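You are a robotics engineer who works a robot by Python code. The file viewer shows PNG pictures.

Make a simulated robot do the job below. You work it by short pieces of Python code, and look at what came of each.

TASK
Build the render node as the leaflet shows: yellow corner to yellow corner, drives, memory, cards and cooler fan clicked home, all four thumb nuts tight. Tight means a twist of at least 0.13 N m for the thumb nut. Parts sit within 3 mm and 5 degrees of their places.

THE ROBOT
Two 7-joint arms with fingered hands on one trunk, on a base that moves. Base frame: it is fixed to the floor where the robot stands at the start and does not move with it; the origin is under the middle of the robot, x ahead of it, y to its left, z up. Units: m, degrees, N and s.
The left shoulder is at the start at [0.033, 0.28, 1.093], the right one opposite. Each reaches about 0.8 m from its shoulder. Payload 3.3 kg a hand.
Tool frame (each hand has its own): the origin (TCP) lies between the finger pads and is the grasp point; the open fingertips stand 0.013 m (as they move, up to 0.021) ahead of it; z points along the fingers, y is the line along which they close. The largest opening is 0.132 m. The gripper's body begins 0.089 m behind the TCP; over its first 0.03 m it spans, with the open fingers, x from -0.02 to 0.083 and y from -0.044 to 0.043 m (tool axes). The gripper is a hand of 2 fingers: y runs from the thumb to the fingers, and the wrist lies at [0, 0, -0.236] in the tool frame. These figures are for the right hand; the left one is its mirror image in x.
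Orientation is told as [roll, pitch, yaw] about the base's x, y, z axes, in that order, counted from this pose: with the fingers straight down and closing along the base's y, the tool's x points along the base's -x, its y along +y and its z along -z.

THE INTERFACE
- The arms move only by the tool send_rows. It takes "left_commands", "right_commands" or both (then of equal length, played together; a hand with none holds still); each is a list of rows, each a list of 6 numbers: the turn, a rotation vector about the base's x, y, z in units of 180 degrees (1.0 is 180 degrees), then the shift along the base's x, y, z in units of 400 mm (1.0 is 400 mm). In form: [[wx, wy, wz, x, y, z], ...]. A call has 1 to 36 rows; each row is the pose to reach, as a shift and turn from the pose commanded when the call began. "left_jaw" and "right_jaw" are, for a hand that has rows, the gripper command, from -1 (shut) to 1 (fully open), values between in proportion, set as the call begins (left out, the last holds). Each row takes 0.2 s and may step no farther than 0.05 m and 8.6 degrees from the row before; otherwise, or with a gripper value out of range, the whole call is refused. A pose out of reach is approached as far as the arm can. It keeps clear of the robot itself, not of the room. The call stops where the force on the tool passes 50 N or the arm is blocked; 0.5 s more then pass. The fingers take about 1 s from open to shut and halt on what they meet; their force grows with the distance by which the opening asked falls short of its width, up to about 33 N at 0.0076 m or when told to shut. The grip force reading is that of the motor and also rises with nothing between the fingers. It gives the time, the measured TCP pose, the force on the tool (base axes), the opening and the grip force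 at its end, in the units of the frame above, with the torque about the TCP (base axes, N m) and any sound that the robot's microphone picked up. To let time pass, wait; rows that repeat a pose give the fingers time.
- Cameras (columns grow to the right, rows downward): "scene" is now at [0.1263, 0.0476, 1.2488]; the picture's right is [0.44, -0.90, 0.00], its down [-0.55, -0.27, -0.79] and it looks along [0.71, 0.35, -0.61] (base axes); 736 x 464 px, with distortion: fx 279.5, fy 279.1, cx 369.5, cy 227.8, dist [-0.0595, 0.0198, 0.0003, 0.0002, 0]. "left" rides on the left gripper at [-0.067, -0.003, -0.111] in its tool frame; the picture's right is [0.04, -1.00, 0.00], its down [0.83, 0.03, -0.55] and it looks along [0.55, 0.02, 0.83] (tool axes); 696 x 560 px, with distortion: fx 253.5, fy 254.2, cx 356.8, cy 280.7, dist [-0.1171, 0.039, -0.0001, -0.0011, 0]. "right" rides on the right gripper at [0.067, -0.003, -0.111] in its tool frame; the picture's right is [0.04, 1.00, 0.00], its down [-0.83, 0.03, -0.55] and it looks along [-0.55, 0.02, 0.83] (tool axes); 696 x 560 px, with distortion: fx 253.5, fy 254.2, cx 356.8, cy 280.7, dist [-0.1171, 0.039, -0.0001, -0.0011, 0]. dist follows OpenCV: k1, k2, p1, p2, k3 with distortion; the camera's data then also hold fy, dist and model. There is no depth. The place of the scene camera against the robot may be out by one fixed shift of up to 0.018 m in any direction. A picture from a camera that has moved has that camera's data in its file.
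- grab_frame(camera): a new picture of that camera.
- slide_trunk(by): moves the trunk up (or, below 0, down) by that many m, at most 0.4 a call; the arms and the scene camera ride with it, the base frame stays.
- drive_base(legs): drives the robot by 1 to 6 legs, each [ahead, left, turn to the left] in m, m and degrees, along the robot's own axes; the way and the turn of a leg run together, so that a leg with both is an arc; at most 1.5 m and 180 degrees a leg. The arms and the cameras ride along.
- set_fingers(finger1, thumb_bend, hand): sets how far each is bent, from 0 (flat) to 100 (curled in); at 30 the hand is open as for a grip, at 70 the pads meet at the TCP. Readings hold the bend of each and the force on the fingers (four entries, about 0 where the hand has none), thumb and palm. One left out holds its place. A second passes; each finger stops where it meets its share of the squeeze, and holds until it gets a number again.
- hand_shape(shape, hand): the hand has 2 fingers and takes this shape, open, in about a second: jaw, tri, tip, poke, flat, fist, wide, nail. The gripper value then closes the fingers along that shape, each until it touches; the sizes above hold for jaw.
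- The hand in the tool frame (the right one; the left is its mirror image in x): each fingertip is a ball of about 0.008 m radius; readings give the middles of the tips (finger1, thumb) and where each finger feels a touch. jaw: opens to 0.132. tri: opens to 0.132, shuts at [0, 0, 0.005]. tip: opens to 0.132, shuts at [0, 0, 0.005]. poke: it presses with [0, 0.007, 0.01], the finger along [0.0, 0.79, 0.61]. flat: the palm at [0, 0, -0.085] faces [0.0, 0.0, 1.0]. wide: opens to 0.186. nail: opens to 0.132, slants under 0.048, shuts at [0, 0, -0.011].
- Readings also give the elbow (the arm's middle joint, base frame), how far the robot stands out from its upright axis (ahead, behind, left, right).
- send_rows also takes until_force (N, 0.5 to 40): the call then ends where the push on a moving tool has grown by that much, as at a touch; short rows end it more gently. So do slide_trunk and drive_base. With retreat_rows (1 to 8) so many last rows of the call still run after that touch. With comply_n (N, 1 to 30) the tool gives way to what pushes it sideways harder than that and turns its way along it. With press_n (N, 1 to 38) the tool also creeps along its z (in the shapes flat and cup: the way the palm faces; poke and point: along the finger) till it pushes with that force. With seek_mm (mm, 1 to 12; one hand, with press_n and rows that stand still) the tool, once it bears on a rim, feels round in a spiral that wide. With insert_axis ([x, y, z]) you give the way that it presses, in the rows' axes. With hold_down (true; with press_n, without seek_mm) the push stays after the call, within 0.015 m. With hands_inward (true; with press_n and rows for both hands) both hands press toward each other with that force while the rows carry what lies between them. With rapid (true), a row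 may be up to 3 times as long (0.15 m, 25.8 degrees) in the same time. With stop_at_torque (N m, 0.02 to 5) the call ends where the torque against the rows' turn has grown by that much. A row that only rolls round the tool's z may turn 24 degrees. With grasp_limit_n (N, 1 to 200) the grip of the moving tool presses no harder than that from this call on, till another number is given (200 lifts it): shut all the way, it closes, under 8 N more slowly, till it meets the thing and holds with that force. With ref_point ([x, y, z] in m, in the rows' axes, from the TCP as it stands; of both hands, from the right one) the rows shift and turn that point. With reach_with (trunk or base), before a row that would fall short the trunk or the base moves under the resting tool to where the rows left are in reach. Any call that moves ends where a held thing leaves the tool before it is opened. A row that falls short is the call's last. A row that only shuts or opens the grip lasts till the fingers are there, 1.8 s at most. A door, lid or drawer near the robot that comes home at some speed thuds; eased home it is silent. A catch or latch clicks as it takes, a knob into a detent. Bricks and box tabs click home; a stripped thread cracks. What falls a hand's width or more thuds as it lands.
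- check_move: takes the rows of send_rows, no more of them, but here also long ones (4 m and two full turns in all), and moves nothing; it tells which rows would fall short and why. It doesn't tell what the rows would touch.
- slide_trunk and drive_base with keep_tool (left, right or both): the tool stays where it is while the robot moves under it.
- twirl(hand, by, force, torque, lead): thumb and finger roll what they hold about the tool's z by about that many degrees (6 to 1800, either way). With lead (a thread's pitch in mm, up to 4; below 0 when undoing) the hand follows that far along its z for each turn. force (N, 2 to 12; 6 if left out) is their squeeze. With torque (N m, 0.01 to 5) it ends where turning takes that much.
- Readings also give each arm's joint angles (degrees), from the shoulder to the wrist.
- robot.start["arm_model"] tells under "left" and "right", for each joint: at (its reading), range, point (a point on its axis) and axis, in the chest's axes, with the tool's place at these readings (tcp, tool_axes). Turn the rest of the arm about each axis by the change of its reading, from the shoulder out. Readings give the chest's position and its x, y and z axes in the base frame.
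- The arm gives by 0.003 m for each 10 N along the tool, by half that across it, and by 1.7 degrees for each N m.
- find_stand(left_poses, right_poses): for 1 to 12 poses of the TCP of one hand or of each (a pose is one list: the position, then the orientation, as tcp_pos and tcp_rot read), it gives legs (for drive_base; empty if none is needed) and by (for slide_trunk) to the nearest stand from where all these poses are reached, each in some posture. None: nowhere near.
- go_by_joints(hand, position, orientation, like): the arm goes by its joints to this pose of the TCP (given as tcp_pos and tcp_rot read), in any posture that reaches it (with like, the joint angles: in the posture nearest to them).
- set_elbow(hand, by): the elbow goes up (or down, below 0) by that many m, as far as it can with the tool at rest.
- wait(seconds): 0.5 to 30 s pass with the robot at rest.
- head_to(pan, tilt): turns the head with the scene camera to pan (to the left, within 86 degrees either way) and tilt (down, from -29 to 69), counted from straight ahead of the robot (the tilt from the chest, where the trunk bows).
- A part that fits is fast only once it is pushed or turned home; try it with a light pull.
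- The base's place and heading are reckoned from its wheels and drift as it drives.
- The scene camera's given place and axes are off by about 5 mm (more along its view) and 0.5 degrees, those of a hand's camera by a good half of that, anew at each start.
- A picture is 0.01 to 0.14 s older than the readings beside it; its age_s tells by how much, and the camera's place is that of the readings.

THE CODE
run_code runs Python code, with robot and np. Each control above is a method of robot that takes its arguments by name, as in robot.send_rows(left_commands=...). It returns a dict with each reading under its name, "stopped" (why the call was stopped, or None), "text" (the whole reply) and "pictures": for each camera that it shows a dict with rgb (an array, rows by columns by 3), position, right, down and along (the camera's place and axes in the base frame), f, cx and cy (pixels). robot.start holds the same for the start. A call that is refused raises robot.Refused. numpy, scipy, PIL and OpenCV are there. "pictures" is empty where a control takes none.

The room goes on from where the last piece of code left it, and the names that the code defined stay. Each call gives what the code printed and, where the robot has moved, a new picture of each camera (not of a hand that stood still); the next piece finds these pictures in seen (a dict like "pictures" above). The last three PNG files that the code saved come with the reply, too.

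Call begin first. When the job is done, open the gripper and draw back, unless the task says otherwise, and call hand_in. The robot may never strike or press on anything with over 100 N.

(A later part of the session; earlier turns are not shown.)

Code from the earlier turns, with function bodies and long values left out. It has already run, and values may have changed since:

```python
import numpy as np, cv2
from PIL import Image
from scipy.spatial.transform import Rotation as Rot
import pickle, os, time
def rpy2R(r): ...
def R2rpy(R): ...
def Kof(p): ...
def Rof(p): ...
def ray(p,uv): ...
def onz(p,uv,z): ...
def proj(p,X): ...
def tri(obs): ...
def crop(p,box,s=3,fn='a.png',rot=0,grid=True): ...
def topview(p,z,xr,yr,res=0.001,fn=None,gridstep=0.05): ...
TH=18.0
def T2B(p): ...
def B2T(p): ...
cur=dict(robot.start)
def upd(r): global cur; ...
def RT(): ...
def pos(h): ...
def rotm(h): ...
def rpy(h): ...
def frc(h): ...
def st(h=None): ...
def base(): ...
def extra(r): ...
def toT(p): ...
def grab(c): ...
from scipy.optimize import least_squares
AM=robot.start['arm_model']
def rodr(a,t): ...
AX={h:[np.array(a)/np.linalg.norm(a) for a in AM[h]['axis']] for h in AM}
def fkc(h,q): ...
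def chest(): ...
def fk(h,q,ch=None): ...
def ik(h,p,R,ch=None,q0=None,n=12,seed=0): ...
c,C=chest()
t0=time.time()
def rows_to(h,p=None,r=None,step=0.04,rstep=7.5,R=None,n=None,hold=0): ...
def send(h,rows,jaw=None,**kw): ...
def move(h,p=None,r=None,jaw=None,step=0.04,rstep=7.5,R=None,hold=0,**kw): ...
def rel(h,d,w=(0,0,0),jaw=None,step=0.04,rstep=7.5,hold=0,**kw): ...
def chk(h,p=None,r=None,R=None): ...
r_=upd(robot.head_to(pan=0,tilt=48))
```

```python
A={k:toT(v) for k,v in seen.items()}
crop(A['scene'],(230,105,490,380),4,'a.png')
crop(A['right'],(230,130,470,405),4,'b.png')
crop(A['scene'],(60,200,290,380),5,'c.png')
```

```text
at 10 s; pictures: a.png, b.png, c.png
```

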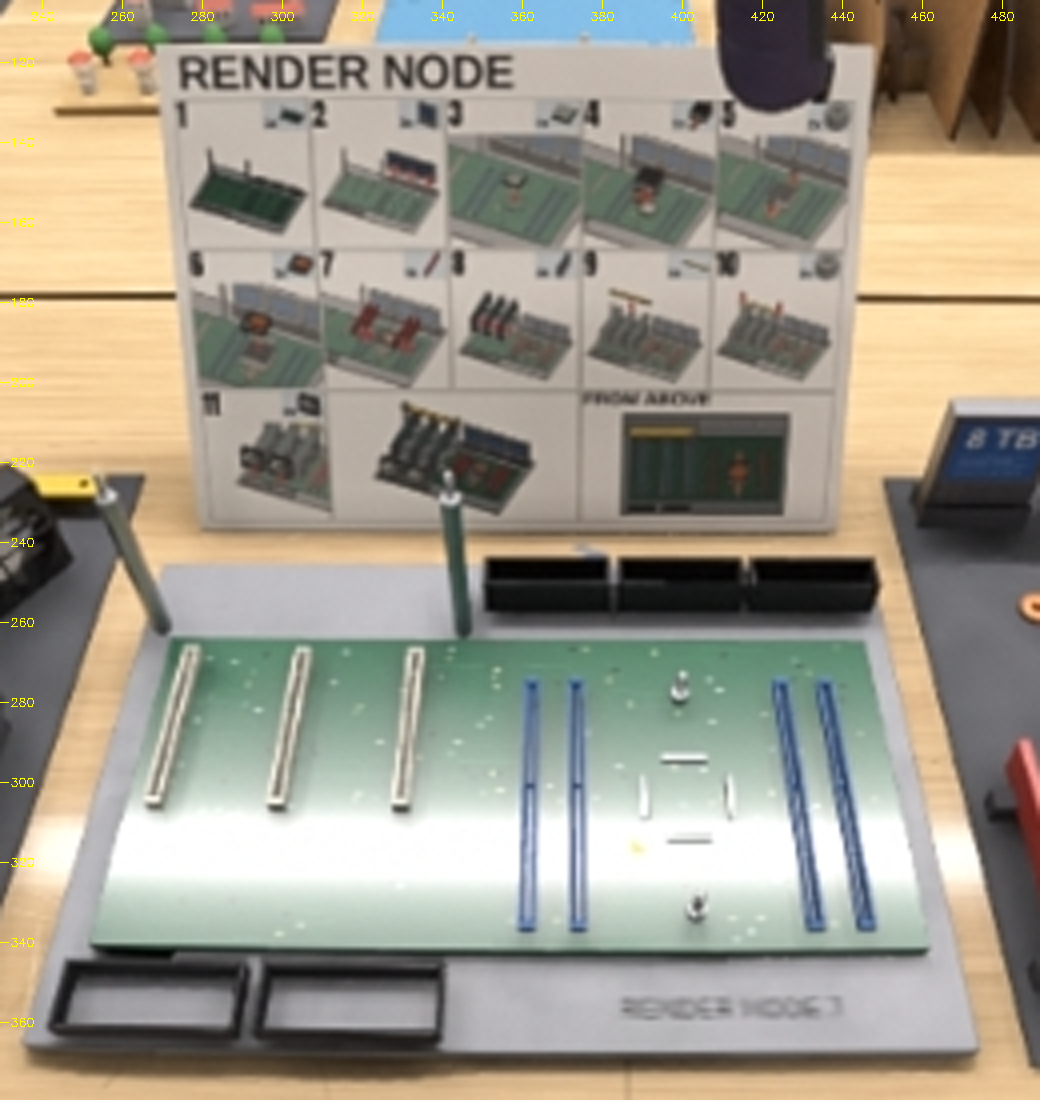

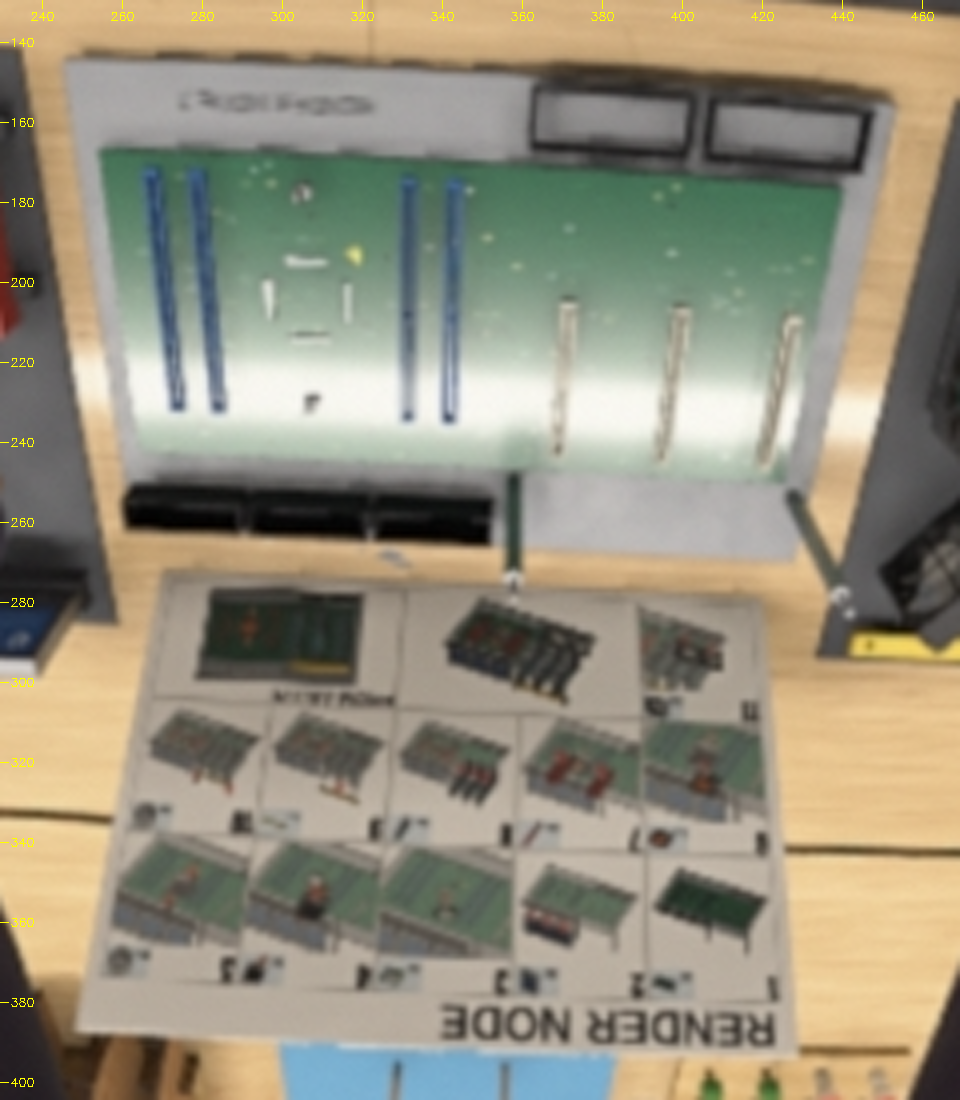

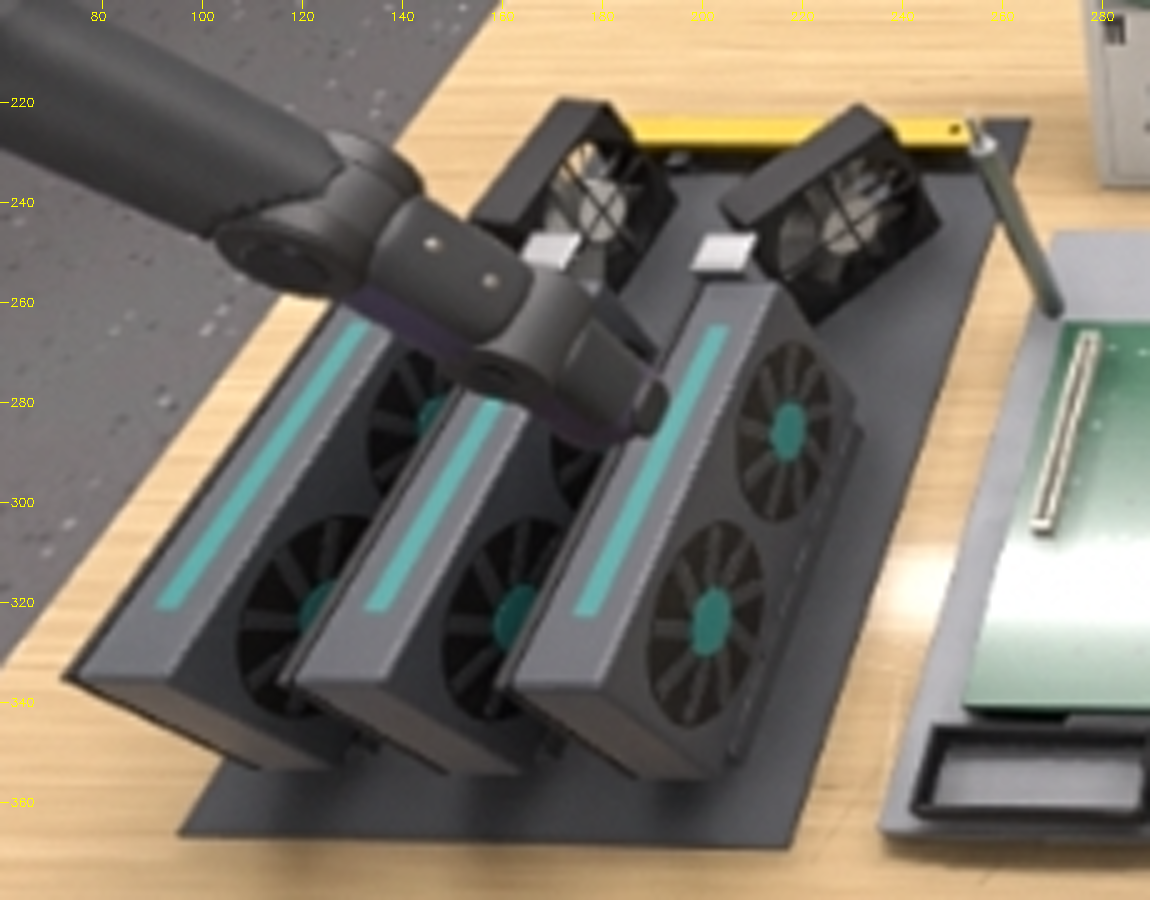

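```python
s,r=A['scene'],A['right']
for n,a,b in [('leaf TL',(269,116),(428.5,393)),('leaf TR',(448,116),(248.5,387)),('leaf BL',(280,237),(420,279.5)),('leaf BR',(438,237),(270,272)),('post R top',(342,228),(357.5,274.5)),('post L top',(256,228),(439,278)),('plate FR',(473,366.5),(246,144.5)),('plate FL',(236,365.5),(452,155))]:
    print(n,tri([(s,a),(r,b)]))
print(chk('right',(0.6,0.1,1.2),(0,-36,0)))
```

```text
leaf TL (array([1.0314, 0.3905, 1.0668]), [0.0055, 0.0055])
leaf TR (array([ 0.995 , -0.0322,  1.0862]), [0.005, 0.005])
leaf BL (array([0.8927, 0.402 , 0.774 ]), [0.0048, 0.0048])
leaf BR (array([ 0.8508, -0.0323,  0.8258]), [0.005, 0.005])
post R top (array([0.7795, 0.206 , 0.9393]), [0.0043, 0.0043])
post L top (array([0.7877, 0.3959, 0.9294]), [0.0047, 0.0047])
plate FR (array([ 0.5336, -0.0489,  0.8149]), [0.0024, 0.0024])
plate FL (array([0.5386, 0.4105, 0.8015]), [0.0034, 0.0034])
right hand would fall short: row 1, 2, 3, 4, 5 (row 1: the arm would meet the robot's body; short by 0.009 m and 2.0 degrees; the last pose is in reach with the trunk moved by 0.05 m; with reach_with the robot looks for a place from which the rows are in reach)
right fingertips at the last pose, as now bent (base frame): [[0.519, 0.35, 1.196], [0.565, 0.209, 1.196]]
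at 10 s; pictures: scene
```

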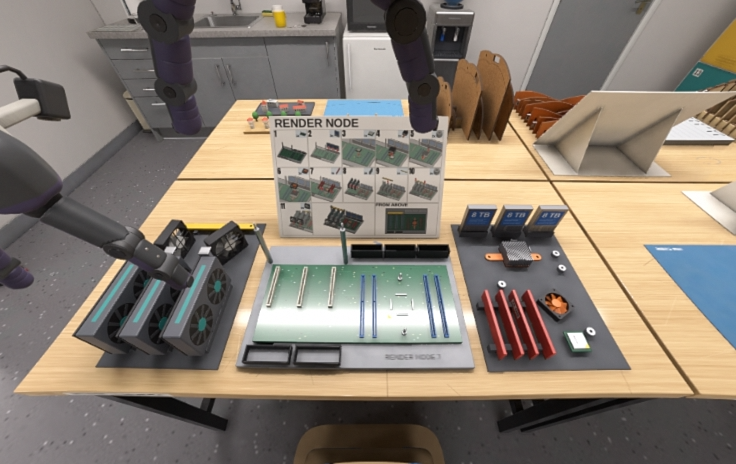

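```python
def gbj(h,p,r=None,R=None,like=None):
    if R is None: R=rpy2R(r)
    kw={} if like is None else {'like':[float(x) for x in like]}
    o=upd(robot.go_by_joints(hand=h,position=[float(x) for x in T2B(p)],orientation=[float(x) for x in R2rpy(RT()@R)],**kw)); extra(o)
    if o['stopped']: print('STOPPED',o['stopped'])
    return o
o=ik('right',np.array([0.62,-0.08,1.12]),rpy2R([0,0,180]),n=8)
for x in o: print(x)
o=ik('right',np.array([0.8,0.1,1.0]),rpy2R([0,90,180]),n=8)
for x in o: print(x)
o=ik('left',np.array([0.8,0.3,1.0]),rpy2R([0,-90,0]),n=8)
for x in o: print(x)
```

```text
(np.float64(0.0), np.float64(16.5), array([ 143.,   26., -123.,  111.,  -67.,   40., -101.]))
(np.float64(0.0), np.float64(16.5), array([ 143.,   26., -123.,  111.,  -68.,   40., -101.]))
(np.float64(0.081), np.float64(0.0), array([ -48.,  147.,   75.,  111.,  -84.,   34., -104.]))
(np.float64(0.942), np.float64(0.0), array([ 121.,   15., -147.,   56.,   84.,  115.,   11.]))
(np.float64(1.7), np.float64(0.0), array([  98.,   -7.,    5.,    2.,   -9., -115.,  107.]))
(np.float64(1.728), np.float64(0.0), array([  69.,   43.,  -96.,  144.,   84., -115.,  106.]))
(np.float64(1.796), np.float64(0.0), array([  12.,  -23.,    9.,  144.,  -27., -115.,   97.]))
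(np.float64(2.484), np.float64(0.0), array([ -9., -23., -41., 144.,  84., -32.,  -0.]))
(np.float64(0.0), np.float64(16.4), array([ 19.,  -7., -60.,  85.,  61., -15.,  88.]))
(np.float64(0.0), np.float64(15.3), array([ 17.,  -8., -57.,  85.,  58., -14.,  86.]))
(np.float64(0.0), np.float64(15.3), array([ 17.,  -8., -57.,  85.,  58., -14.,  86.]))
(np.float64(0.0), np.float64(15.3), array([ 17.,  -8., -57.,  85.,  58., -14.,  86.]))
(np.float64(0.0), np.float64(14.8), array([  80.,   -4., -121.,   88.,  -47., -100., -102.]))
(np.float64(0.0), np.float64(14.8), array([  80.,   -4., -121.,   88.,  -47., -100., -102.]))
(np.float64(0.0), np.float64(14.8), array([  80.,   -4., -121.,   88.,  -47., -100., -102.]))
(np.float64(0.963), np.float64(0.0), array([  69.,  -23.,  147.,   61.,   84., -110., -157.]))
(np.float64(0.0), np.float64(31.0), array([ 12.,   8., -49., 102.,  50., -19.,  89.]))
(np.float64(0.0), np.float64(29.9), array([ 11.,   7., -47., 102.,  48., -18.,  88.]))
(np.float64(0.0), np.float64(28.7), array([ 16.,  11., -55., 101.,  55., -21.,  92.]))
(np.float64(0.0), np.float64(25.5), array([  7.,   3., -40., 103.,  41., -15.,  84.]))
(np.float64(0.0), np.float64(11.8), array([  85.,    9., -128.,  101.,  -53., -103.,  -89.]))
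(np.float64(0.0), np.float64(11.8), array([  85.,    9., -128.,  101.,  -53., -103.,  -89.]))
(np.float64(0.0), np.float64(11.8), array([  85.,    9., -128.,  101.,  -53., -103.,  -89.]))
(np.float64(0.861), np.float64(0.0), array([ 34., -23.,  98.,   2., -80.,   5., -24.]))
at 10 s; pictures: none, as the robot has not moved
```

```python
gbj('right',(0.62,-0.08,1.15),(0,0,180),like=[143,26,-123,111,-67,40,-101]); st(); base()
```

```text
left p [0.5144 0.3934 1.1777] rpy [-0.1  0.1 -0. ] F [ 0.2  0.  -0.1] M [ 0.02 -0.01 -0.01] gap 0.1321 g 0.0 q [-11, 146, 55, 131, -59, 56, -87] stop: None
right p [ 0.6198 -0.08    1.1496] rpy [ -0.1  -0.1 180. ] F [ 0.1  0.2 -0.4] M [0.02 0.   0.  ] gap 0.1321 g 0.0 q [148, 25, -123, 108, -70, 46, -104] stop: None
base [0.2737 0.1502] 0.10000000000000142 chest [0.277  0.1499 1.2435] out [0.442, 0.297, 0.494, 0.451] trunk [-0.525, 0.236] t 13.1
at 13 s; pictures: scene, right
```

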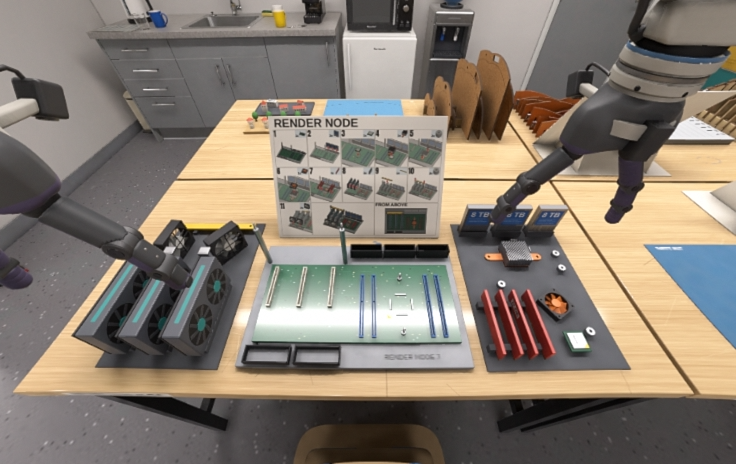

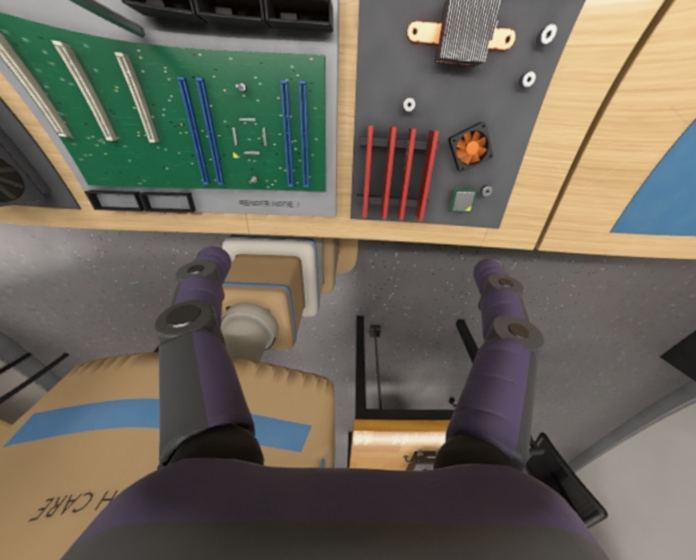

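```python
print(chk('right',(0.80,0.08,1.05),(0,70,180)))
move('right',(0.80,0.08,1.05),(0,70,180)); st('right')
```

```text
every row is in reach
right fingertips at the last pose, as now bent (base frame): [[0.764, 0.254, 1.049], [0.718, 0.396, 1.049]]
  > right joints allow a turn about the tool's z of: [220.0, 0.0]
right p [0.8004 0.0809 1.0502] rpy [  0.2  69.8 180. ] F [-0.7  0.1 -0.1] M [-0.02  0.02  0.  ] gap 0.1321 g 0.0 q [112, -16, -129, 103, -82, -50, -48] stop: None
at 17 s; pictures: scene, right
```

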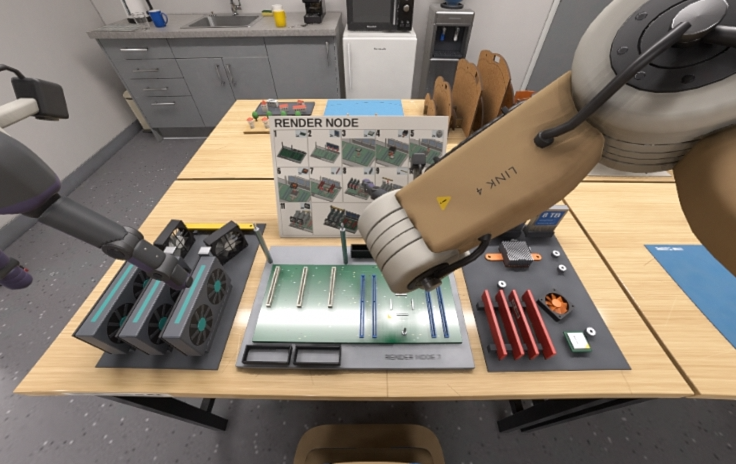

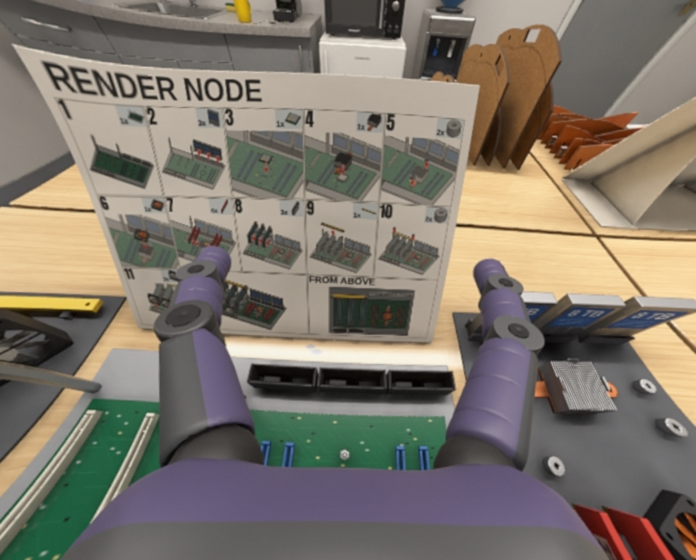

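```python
B=toT(seen['right'])
LC={}
for n,a,b,c in [('TL',(269,116),(428.5,393),(14,45)),('TR',(448,116),(248.5,387),(479,85)),('BR',(438,237),(270,272),(433,342))]:
    print(n,tri([(s,a),(r,b),(B,c)]), tri([(r,b),(B,c)]))
crop(B,(40,90,480,350),3,'a.png',grid=False)
```

```text
TL (array([1.004 , 0.3795, 1.0845]), [0.0077, 0.0042, 0.0043]) (array([1.0014, 0.3738, 1.0886]), [0.0006, 0.0006])
TR (array([ 0.99  , -0.0297,  1.0894]), [0.0048, 0.0052, 0.0014]) (array([ 0.999 , -0.0346,  1.0878]), [0.0025, 0.0025])
BR (array([ 0.8626, -0.0385,  0.8106]), [0.006, 0.0045, 0.0019]) (array([ 0.8666, -0.044 ,  0.8046]), [0.0016, 0.0016])
at 17 s; pictures: a.png
```

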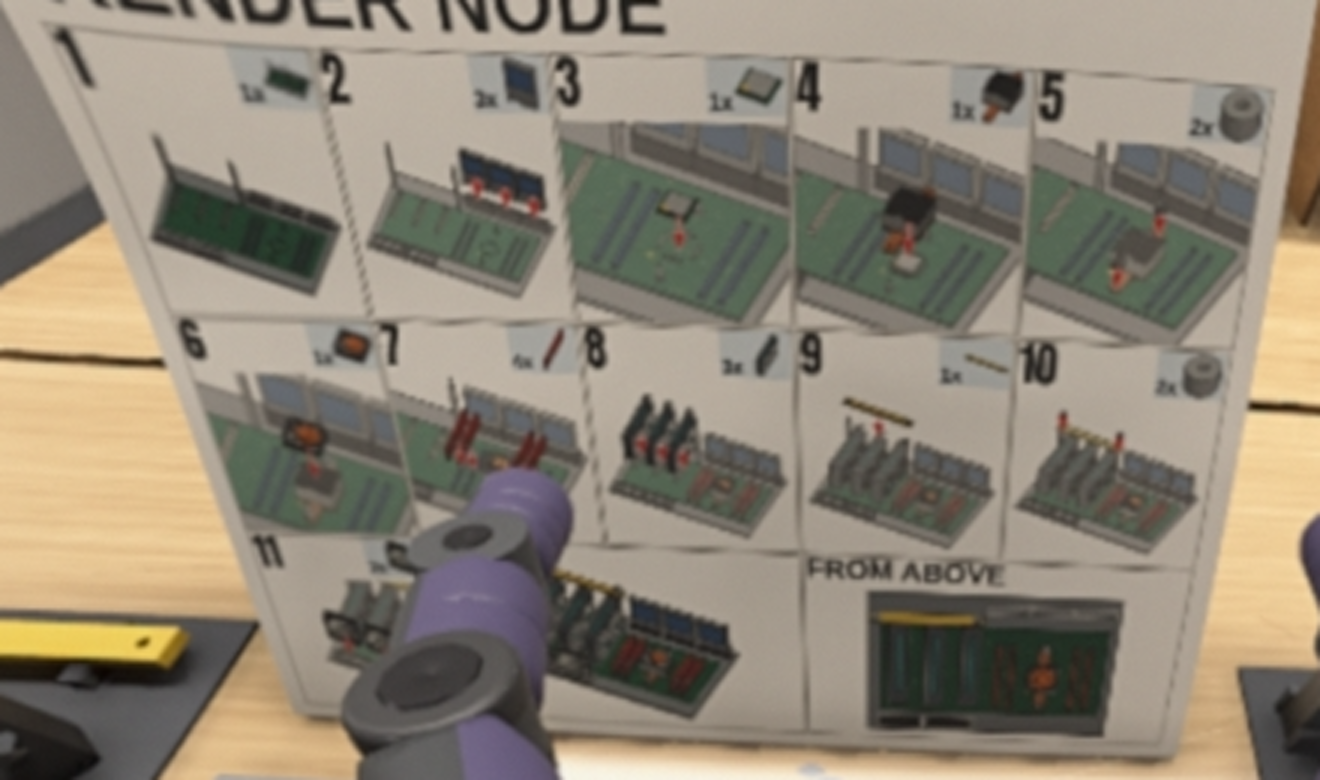

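```python
def planeview(p,O,ex,ey,w,h,res,fn=None):
    O,ex,ey=[np.array(a,float) for a in (O,ex,ey)]
    a,b=np.meshgrid(np.arange(0,w,res),np.arange(0,h,res)); P=O+a[...,None]*ex+b[...,None]*ey
    c=(P.reshape(-1,3)-p['position'])@Rof(p); x=c[:,0]/c[:,2];y=c[:,1]/c[:,2]; r2=x*x+y*y;k=p['dist']
    f=1+k[0]*r2+k[1]*r2*r2
    u=p['f']*(x*f+2*k[2]*x*y+k[3]*(r2+2*x*x))+p['cx']; v=p['fy']*(y*f+k[2]*(r2+2*y*y)+2*k[3]*x*y)+p['cy']
    u[c[:,2]<=0]=-1
    im=cv2.remap(p['rgb'],u.reshape(a.shape).astype('f4'),v.reshape(a.shape).astype('f4'),cv2.INTER_CUBIC)
    if fn: Image.fromarray(im).save(fn)
    return im
LP=[]
for v in [0.06,0.17,0.28]:
    move('right',(0.895,v,1.0),(0,70,180)); LP.append(grab('right')); st('right')
ey=np.array([-0.427,0,-0.904])
planeview(LP[0],(1.0,0.2,1.088),(0,-1,0),ey,0.25,0.32,0.0003,'a.png')
planeview(LP[1],(1.0,0.3,1.088),(0,-1,0),ey,0.25,0.32,0.0003,'b.png')
planeview(LP[2],(1.0,0.39,1.088),(0,-1,0),ey,0.25,0.32,0.0003,'c.png');
```

```text
> right joints allow a turn about the tool's z of: [340.0, -90.0]
right p [0.8947 0.059  1.    ] rpy [   0.6   70.2 -179.5] F [-0.5  0.6  0.2] M [0.02 0.03 0.01] gap 0.1321 g 0.0 q [101, -5, -134, 81, -44, -54, -93] stop: None
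  > right joints allow a turn about the tool's z of: [210.0, 0.0]
right p [0.8942 0.1705 0.9994] rpy [   0.6   70.  -179.4] F [-0.7 -0.4 -0.1] M [-0.03  0.02  0.02] gap 0.1321 g 0.1 q [87, -16, -115, 56, -41, -57, -118] stop: None
  > right hand out of reach, approached as far as the arm can: row 2 (row 2: the arm would meet the robot's body; short by 0.037 m and 0.0 degrees)
  > right joints allow a turn about the tool's z of: [60.0, 0.0]
right p [0.8958 0.205  0.9992] rpy [ -0.8  69.9 179.2] F [-0.5 -0.2  0. ] M [-0.01  0.01  0.02] gap 0.1321 g 0.2 q [76, -16, -100, 50, -18, -64, -154] stop: None
at 20 s; pictures: scene, right, a.png, b.png, c.png
```

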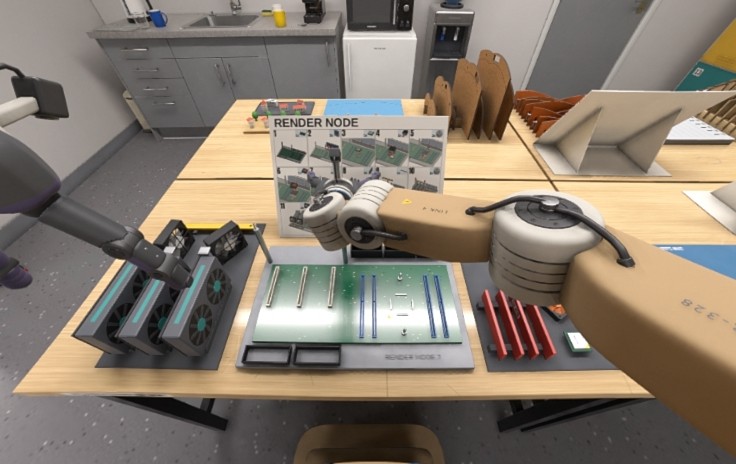

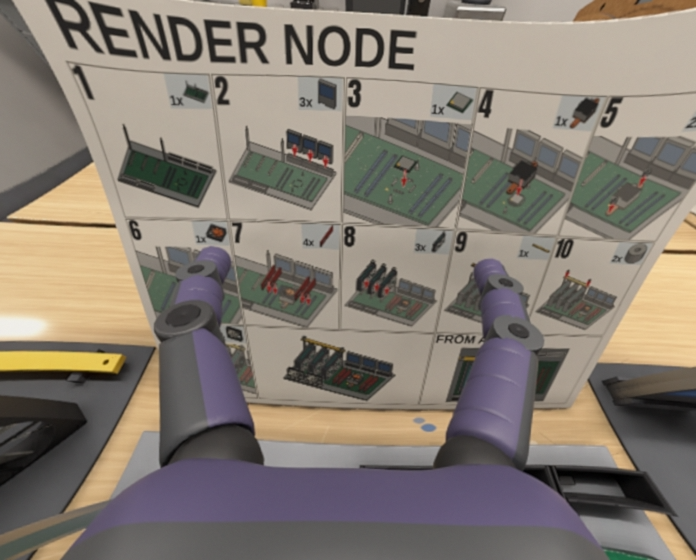

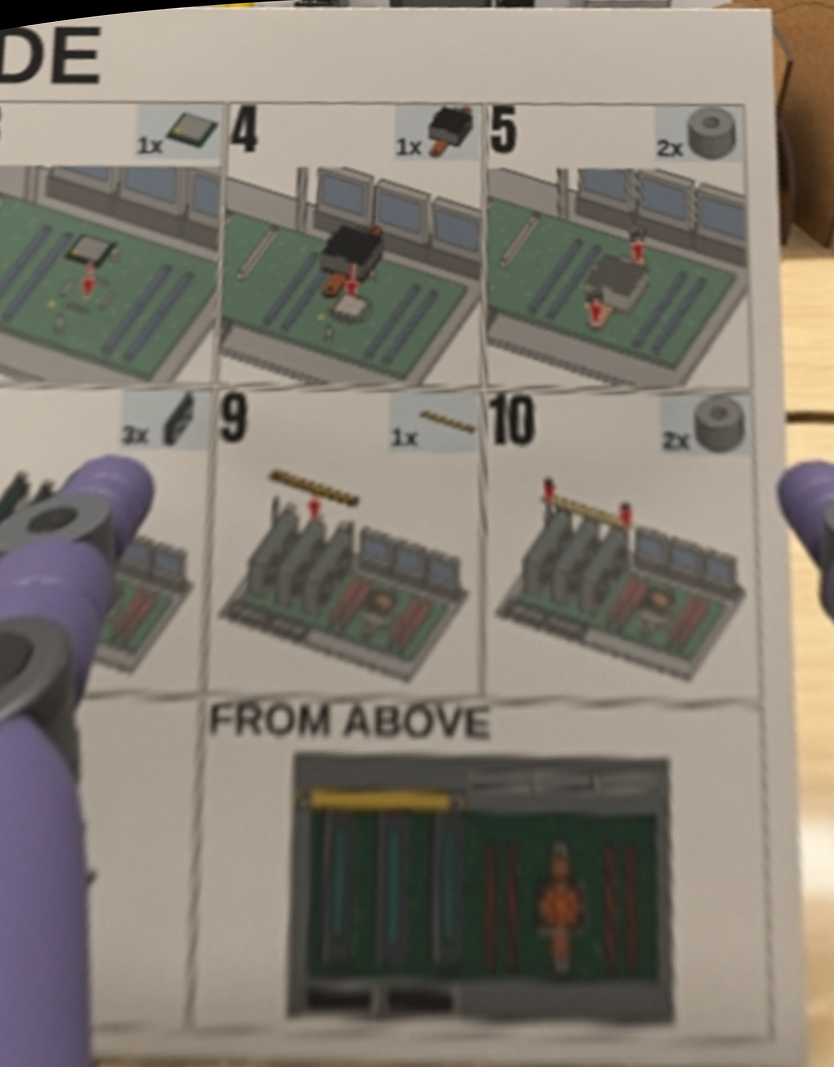

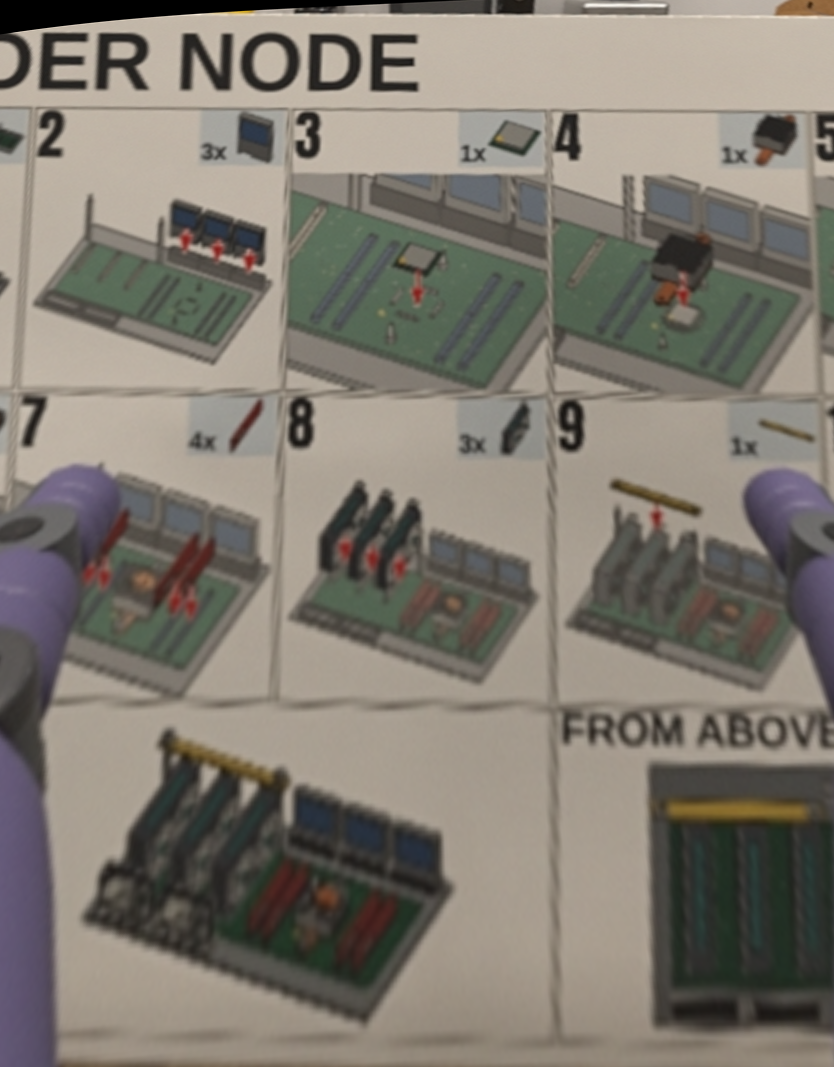

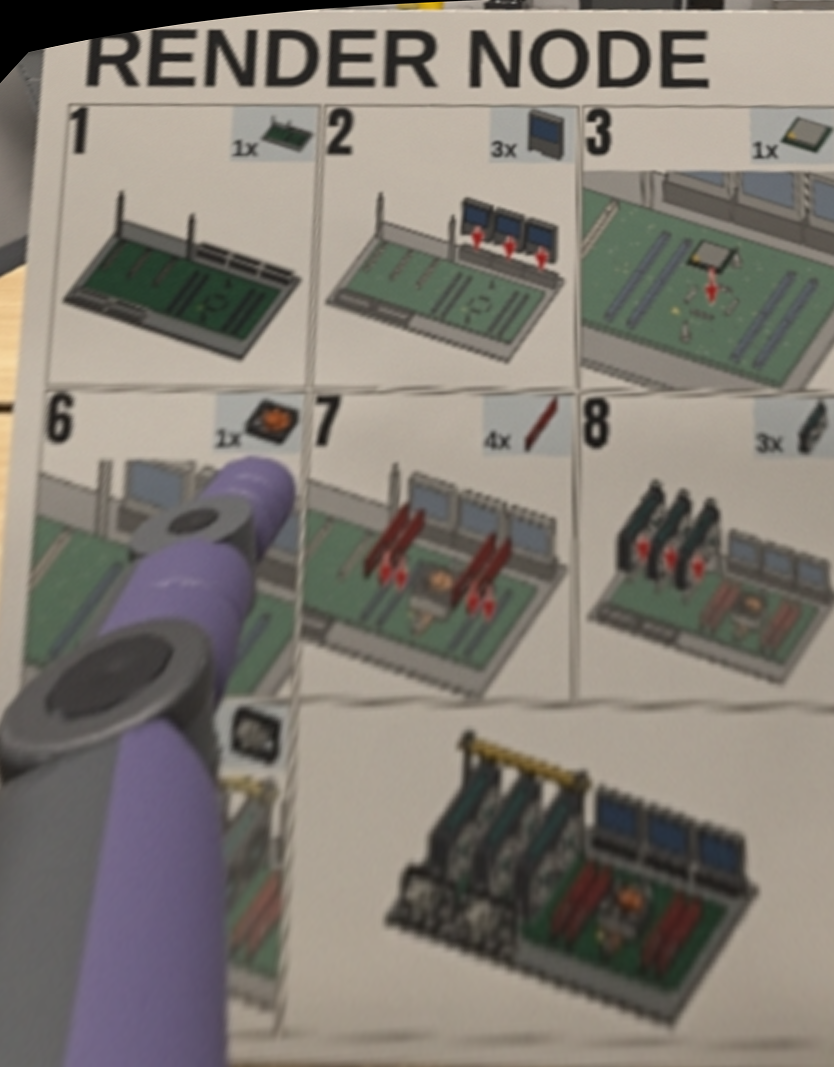

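```python
move('right',(0.80,0.05,1.08),(0,70,180)); st('right')
move('right',(0.62,-0.08,1.08),(0,0,180)); st('right')
C={'right':grab('right'),'left':grab('left')}
crop(C['right'],(180,200,400,400),4,'a.png'); crop(C['left'],(340,150,560,350),4,'b.png')
```

```text
> right joints allow a turn about the tool's z of: [360.0, -30.0]
right p [0.8002 0.0519 1.0797] rpy [   0.1   70.  -179.7] F [ 0.6 -0.2 -0.3] M [ 0.04  0.02 -0.04] gap 0.1321 g 0.0 q [58, 18, -61, 114, -46, -94, -162] stop: None
  > right hand out of reach, approached as far as the arm can: row 1 (row 1: joint 7 at its end (1 is at the shoulder); short by 0.006 m and 2.0 degrees)
  > right joints allow a turn about the tool's z of: [360.0, 0.0]
right p [0.7878 0.041  1.081 ] rpy [  -0.1   64.8 -179.7] F [ 0.1  0.4 -0.5] M [ 0.   -0.02 -0.04] gap 0.1321 g 0.1 q [42, 6, -34, 117, -63, -99, -174] stop: None
at 23 s; pictures: scene, right, a.png, b.png
```

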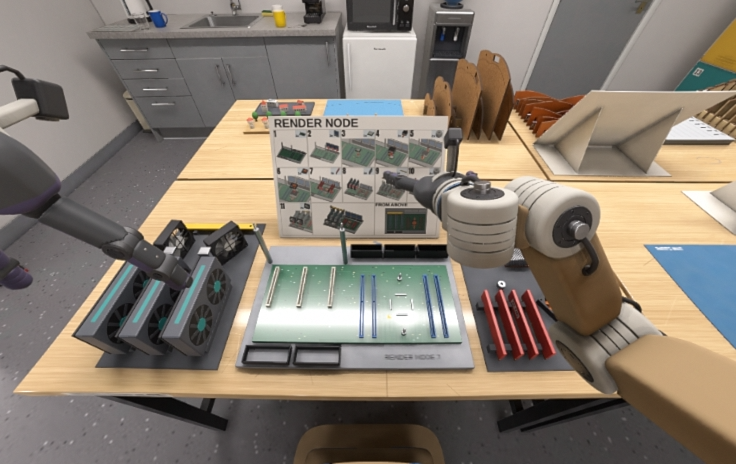

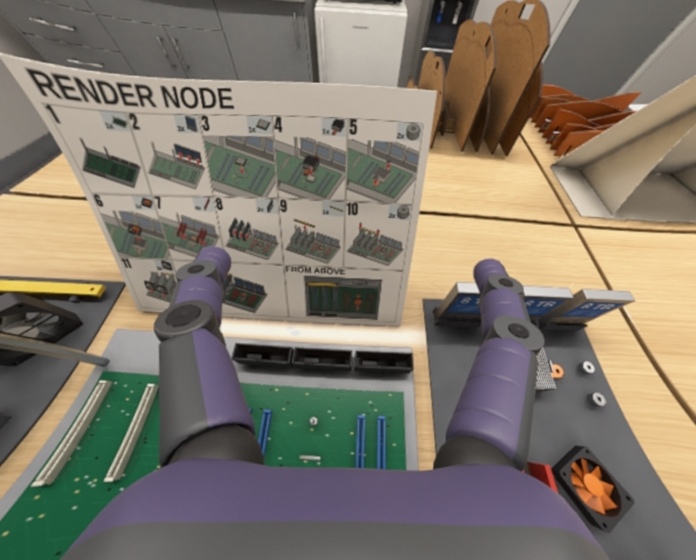

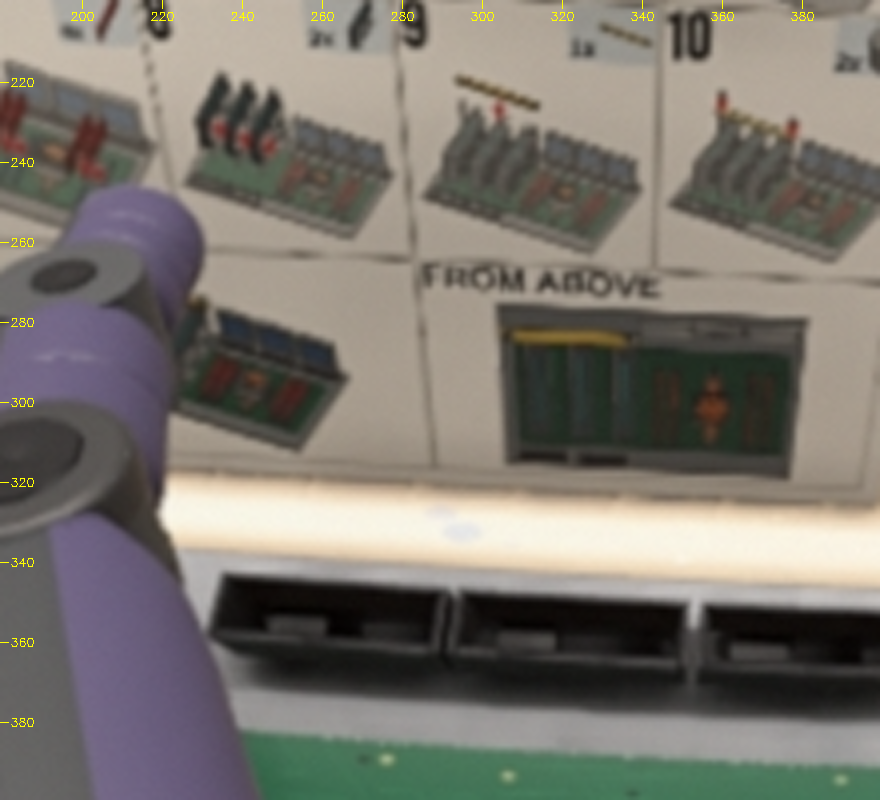

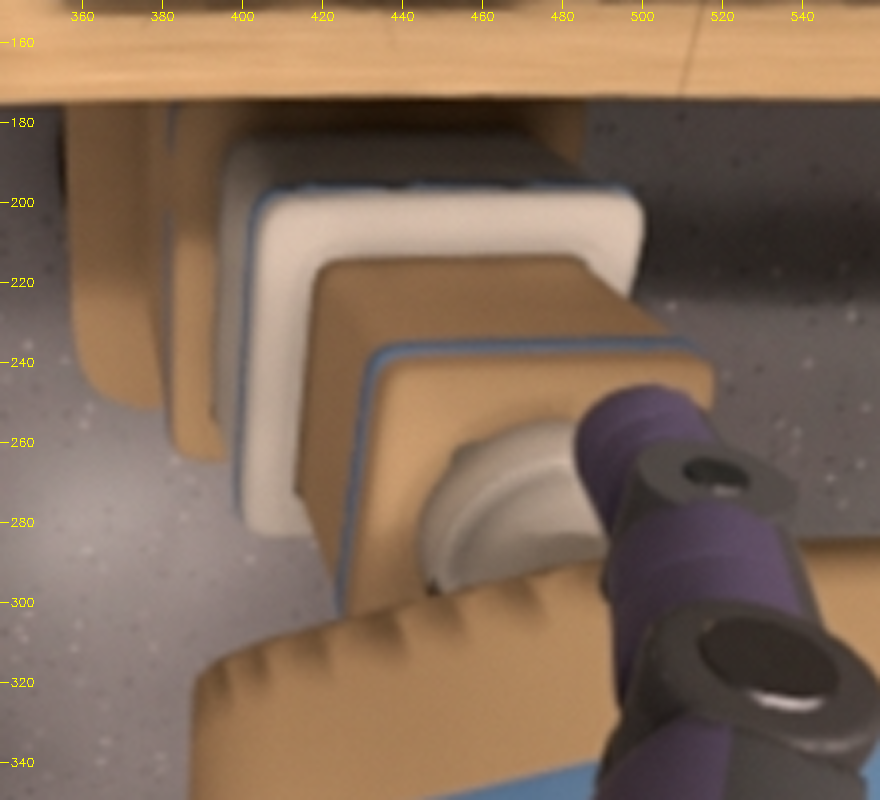

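```python
print(B2T(cur['right_elbow']))
o=upd(robot.set_elbow(hand='right',by=0.25)); extra(o); st('right'); print(B2T(cur['right_elbow']))
print(chk('right',(0.62,-0.08,1.08),(0,0,180)))
```

```text
[ 0.5056 -0.1416  1.0409]
  > right hand out of reach, approached as far as the arm can: row 1
right p [0.7879 0.041  1.0806] rpy [  -0.1   64.8 -179.7] F [ 0.3  0.2 -0.2] M [0.03 0.01 0.01] gap 0.1321 g 0.1 q [42, 6, -34, 117, -63, -99, -174] stop: None
[ 0.5004 -0.1446  1.0402]
right hand would fall short: row 1, 2, 3, 4, 5, 6, 7, 8, 9 (row 1: joint 7 at its end (1 is at the shoulder); short by 0.019 m and 6.0 degrees; another posture of the arm reaches the last pose; with reach_with the robot looks for a place from which the rows are in reach)
right fingertips at the last pose, as now bent (base frame): [[0.635, 0.045, 1.075], [0.59, 0.187, 1.075]]
at 23 s; pictures: scene
```

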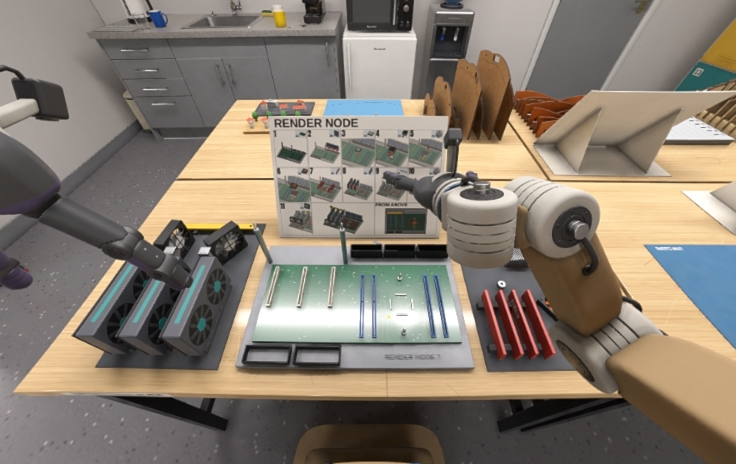

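```python
def simj(h,q1,n=10):
    q0=np.array(cur[h+'_joint angles'])
    for t in np.linspace(0,1,n+1):
        p,R,pts=fk(h,q0+(np.array(q1)-q0)*t); print(round(t,1),'tcp',p.round(3),'wrist',pts[5].round(3),'elbow',pts[3].round(3))
simj('right',[148,25,-123,108,-70,46,-104])
```

```text
0.0 tcp [0.785 0.039 1.083] wrist [0.571 0.038 1.183] elbow [ 0.504 -0.144  1.041]
0.1 tcp [0.781 0.116 1.123] wrist [0.568 0.053 1.203] elbow [ 0.536 -0.151  1.081]
0.2 tcp [0.76  0.174 1.14 ] wrist [0.566 0.063 1.217] elbow [ 0.56  -0.158  1.126]
0.3 tcp [0.734 0.207 1.135] wrist [0.568 0.067 1.228] elbow [ 0.575 -0.165  1.173]
0.4 tcp [0.713 0.21  1.115] wrist [0.574 0.064 1.238] elbow [ 0.582 -0.173  1.222]
0.5 tcp [0.7   0.186 1.093] wrist [0.584 0.055 1.251] elbow [ 0.58  -0.181  1.271]
0.6 tcp [0.693 0.141 1.078] wrist [0.596 0.039 1.268] elbow [ 0.57  -0.191  1.319]
0.7 tcp [0.686 0.082 1.078] wrist [0.607 0.017 1.291] elbow [ 0.551 -0.2    1.363]
0.8 tcp [0.673 0.02  1.092] wrist [ 0.617 -0.011  1.32 ] elbow [ 0.525 -0.211  1.403]
0.9 tcp [ 0.651 -0.037  1.12 ] wrist [ 0.62  -0.044  1.354] elbow [ 0.493 -0.221  1.438]
1.0 tcp [ 0.618 -0.08   1.155] wrist [ 0.616 -0.081  1.392] elbow [ 0.455 -0.233  1.466]
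at 23 s; pictures: none, as the robot has not moved
```

```python
gbj('right',(0.62,-0.08,1.15),(0,0,180),like=[148,25,-123,108,-70,46,-104]); st(); base()
C['right']=grab('right')
crop(C['right'],(180,200,400,400),4,'a.png')
```

```text
left p [0.5153 0.3943 1.1771] rpy [-0.1  0.1 -0. ] F [-0.7  0.   0.4] M [ 0.01 -0.01  0.03] gap 0.1321 g 0.1 q [-12, 146, 55, 131, -59, 55, -87] stop: None
right p [ 0.6206 -0.0811  1.1493] rpy [   0.     0.1 -179.8] F [0.2 0.3 0.1] M [-0.02 -0.02 -0.01] gap 0.1321 g 0.0 q [147, 26, -122, 108, -71, 45, -104] stop: None
base [0.2737 0.1502] 0.10000000000000142 chest [0.2767 0.1518 1.2441] out [0.442, 0.297, 0.494, 0.453] trunk [-0.525, 0.236] t 26.5
at 26 s; pictures: scene, right, a.png
```

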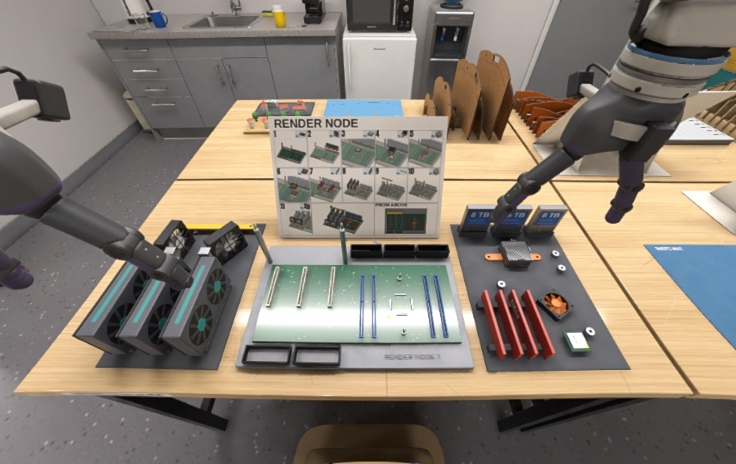

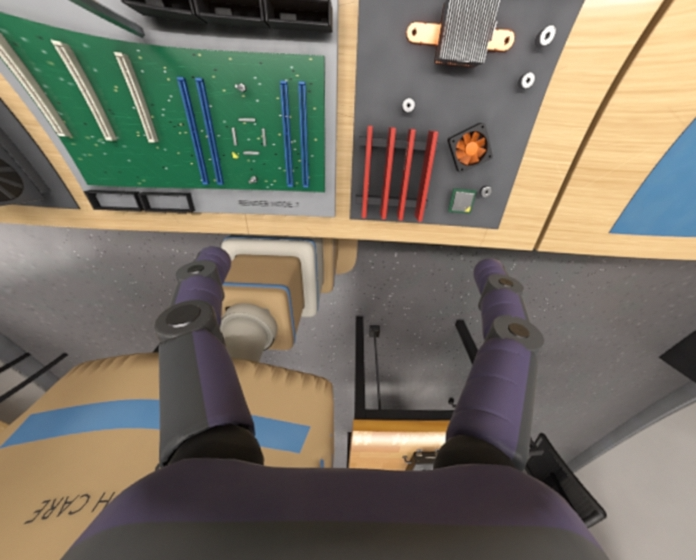

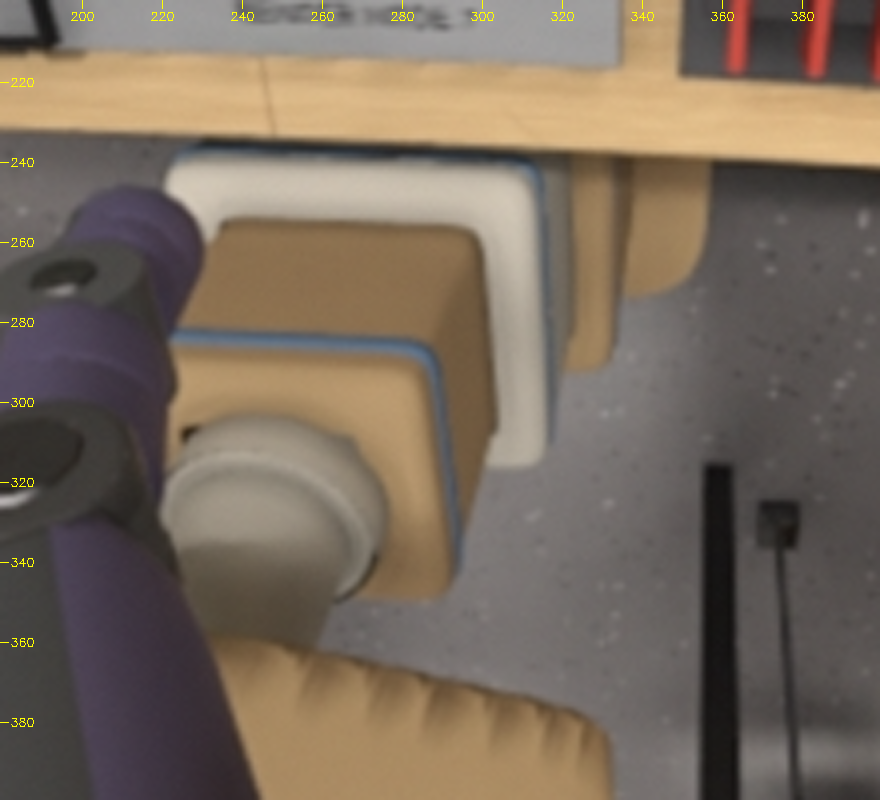

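```python
L,Rr=C['left'],C['right']
print('white R',tri([(L,(498,197)),(Rr,(313,240))]),'white L',tri([(L,(403,197)),(Rr,(222,238))]))
print('tan R',tri([(L,(516,236)),(Rr,(288,286))]))
print('tan base R',tri([(L,(486,214)),(Rr,(299,257))]))
print('CPU yellow',tri([(L,(550,74)),(Rr,(234.5,155.5))]))
print('plate FR',tri([(L,(617,146)),(Rr,(334.5,216.5))]))
print(onz(L,(440,173.5),0.795),onz(Rr,(300,237),0.795),onz(Rr,(500,248),0.795))
```

```text
white R (array([0.3968, 0.0275, 0.6357]), [0.0026, 0.0026]) white L (array([0.3974, 0.2803, 0.6344]), [0.0001, 0.0001])
tan R (array([0.3612, 0.0603, 0.8035]), [0.003, 0.003])
tan base R (array([0.3586, 0.0636, 0.6613]), [0.0016, 0.0016])
CPU yellow (array([0.6328, 0.1088, 0.8424]), [0.0013, 0.0013])
plate FR (array([ 0.5362, -0.0459,  0.8376]), [0.0019, 0.0019])
[0.4853 0.2401 0.795 ] [0.4786 0.0265 0.795 ] [ 0.4746 -0.3873  0.795 ]
at 26 s; pictures: none, as the robot has not moved
```

```python
o=upd(robot.drive_base(legs=[[0.09,0.0,0]])); extra(o); print(o['stopped']); base(); st()
o=upd(robot.head_to(pan=0,tilt=60))
```

```text
None
base [0.3631 0.1511] 0.10000000000000142 chest [0.3666 0.1496 1.2443] out [0.439, 0.305, 0.495, 0.453] trunk [-0.526, 0.235] t 27.9
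left p [0.6052 0.3935 1.178 ] rpy [-0.1  0.  -0. ] F [-0.4  0.7 -0.2] M [-0.    0.03 -0.03] gap 0.1321 g 0.2 q [-11, 146, 55, 131, -59, 56, -86] stop: None
right p [ 0.7101 -0.0807  1.1498] rpy [   0.     0.  -179.8] F [ 0.2 -0.5 -1. ] M [-0.01  0.06  0.  ] gap 0.1321 g 0.0 q [147, 26, -122, 108, -71, 46, -104] stop: None
at 29 s; pictures: scene, right, left
```

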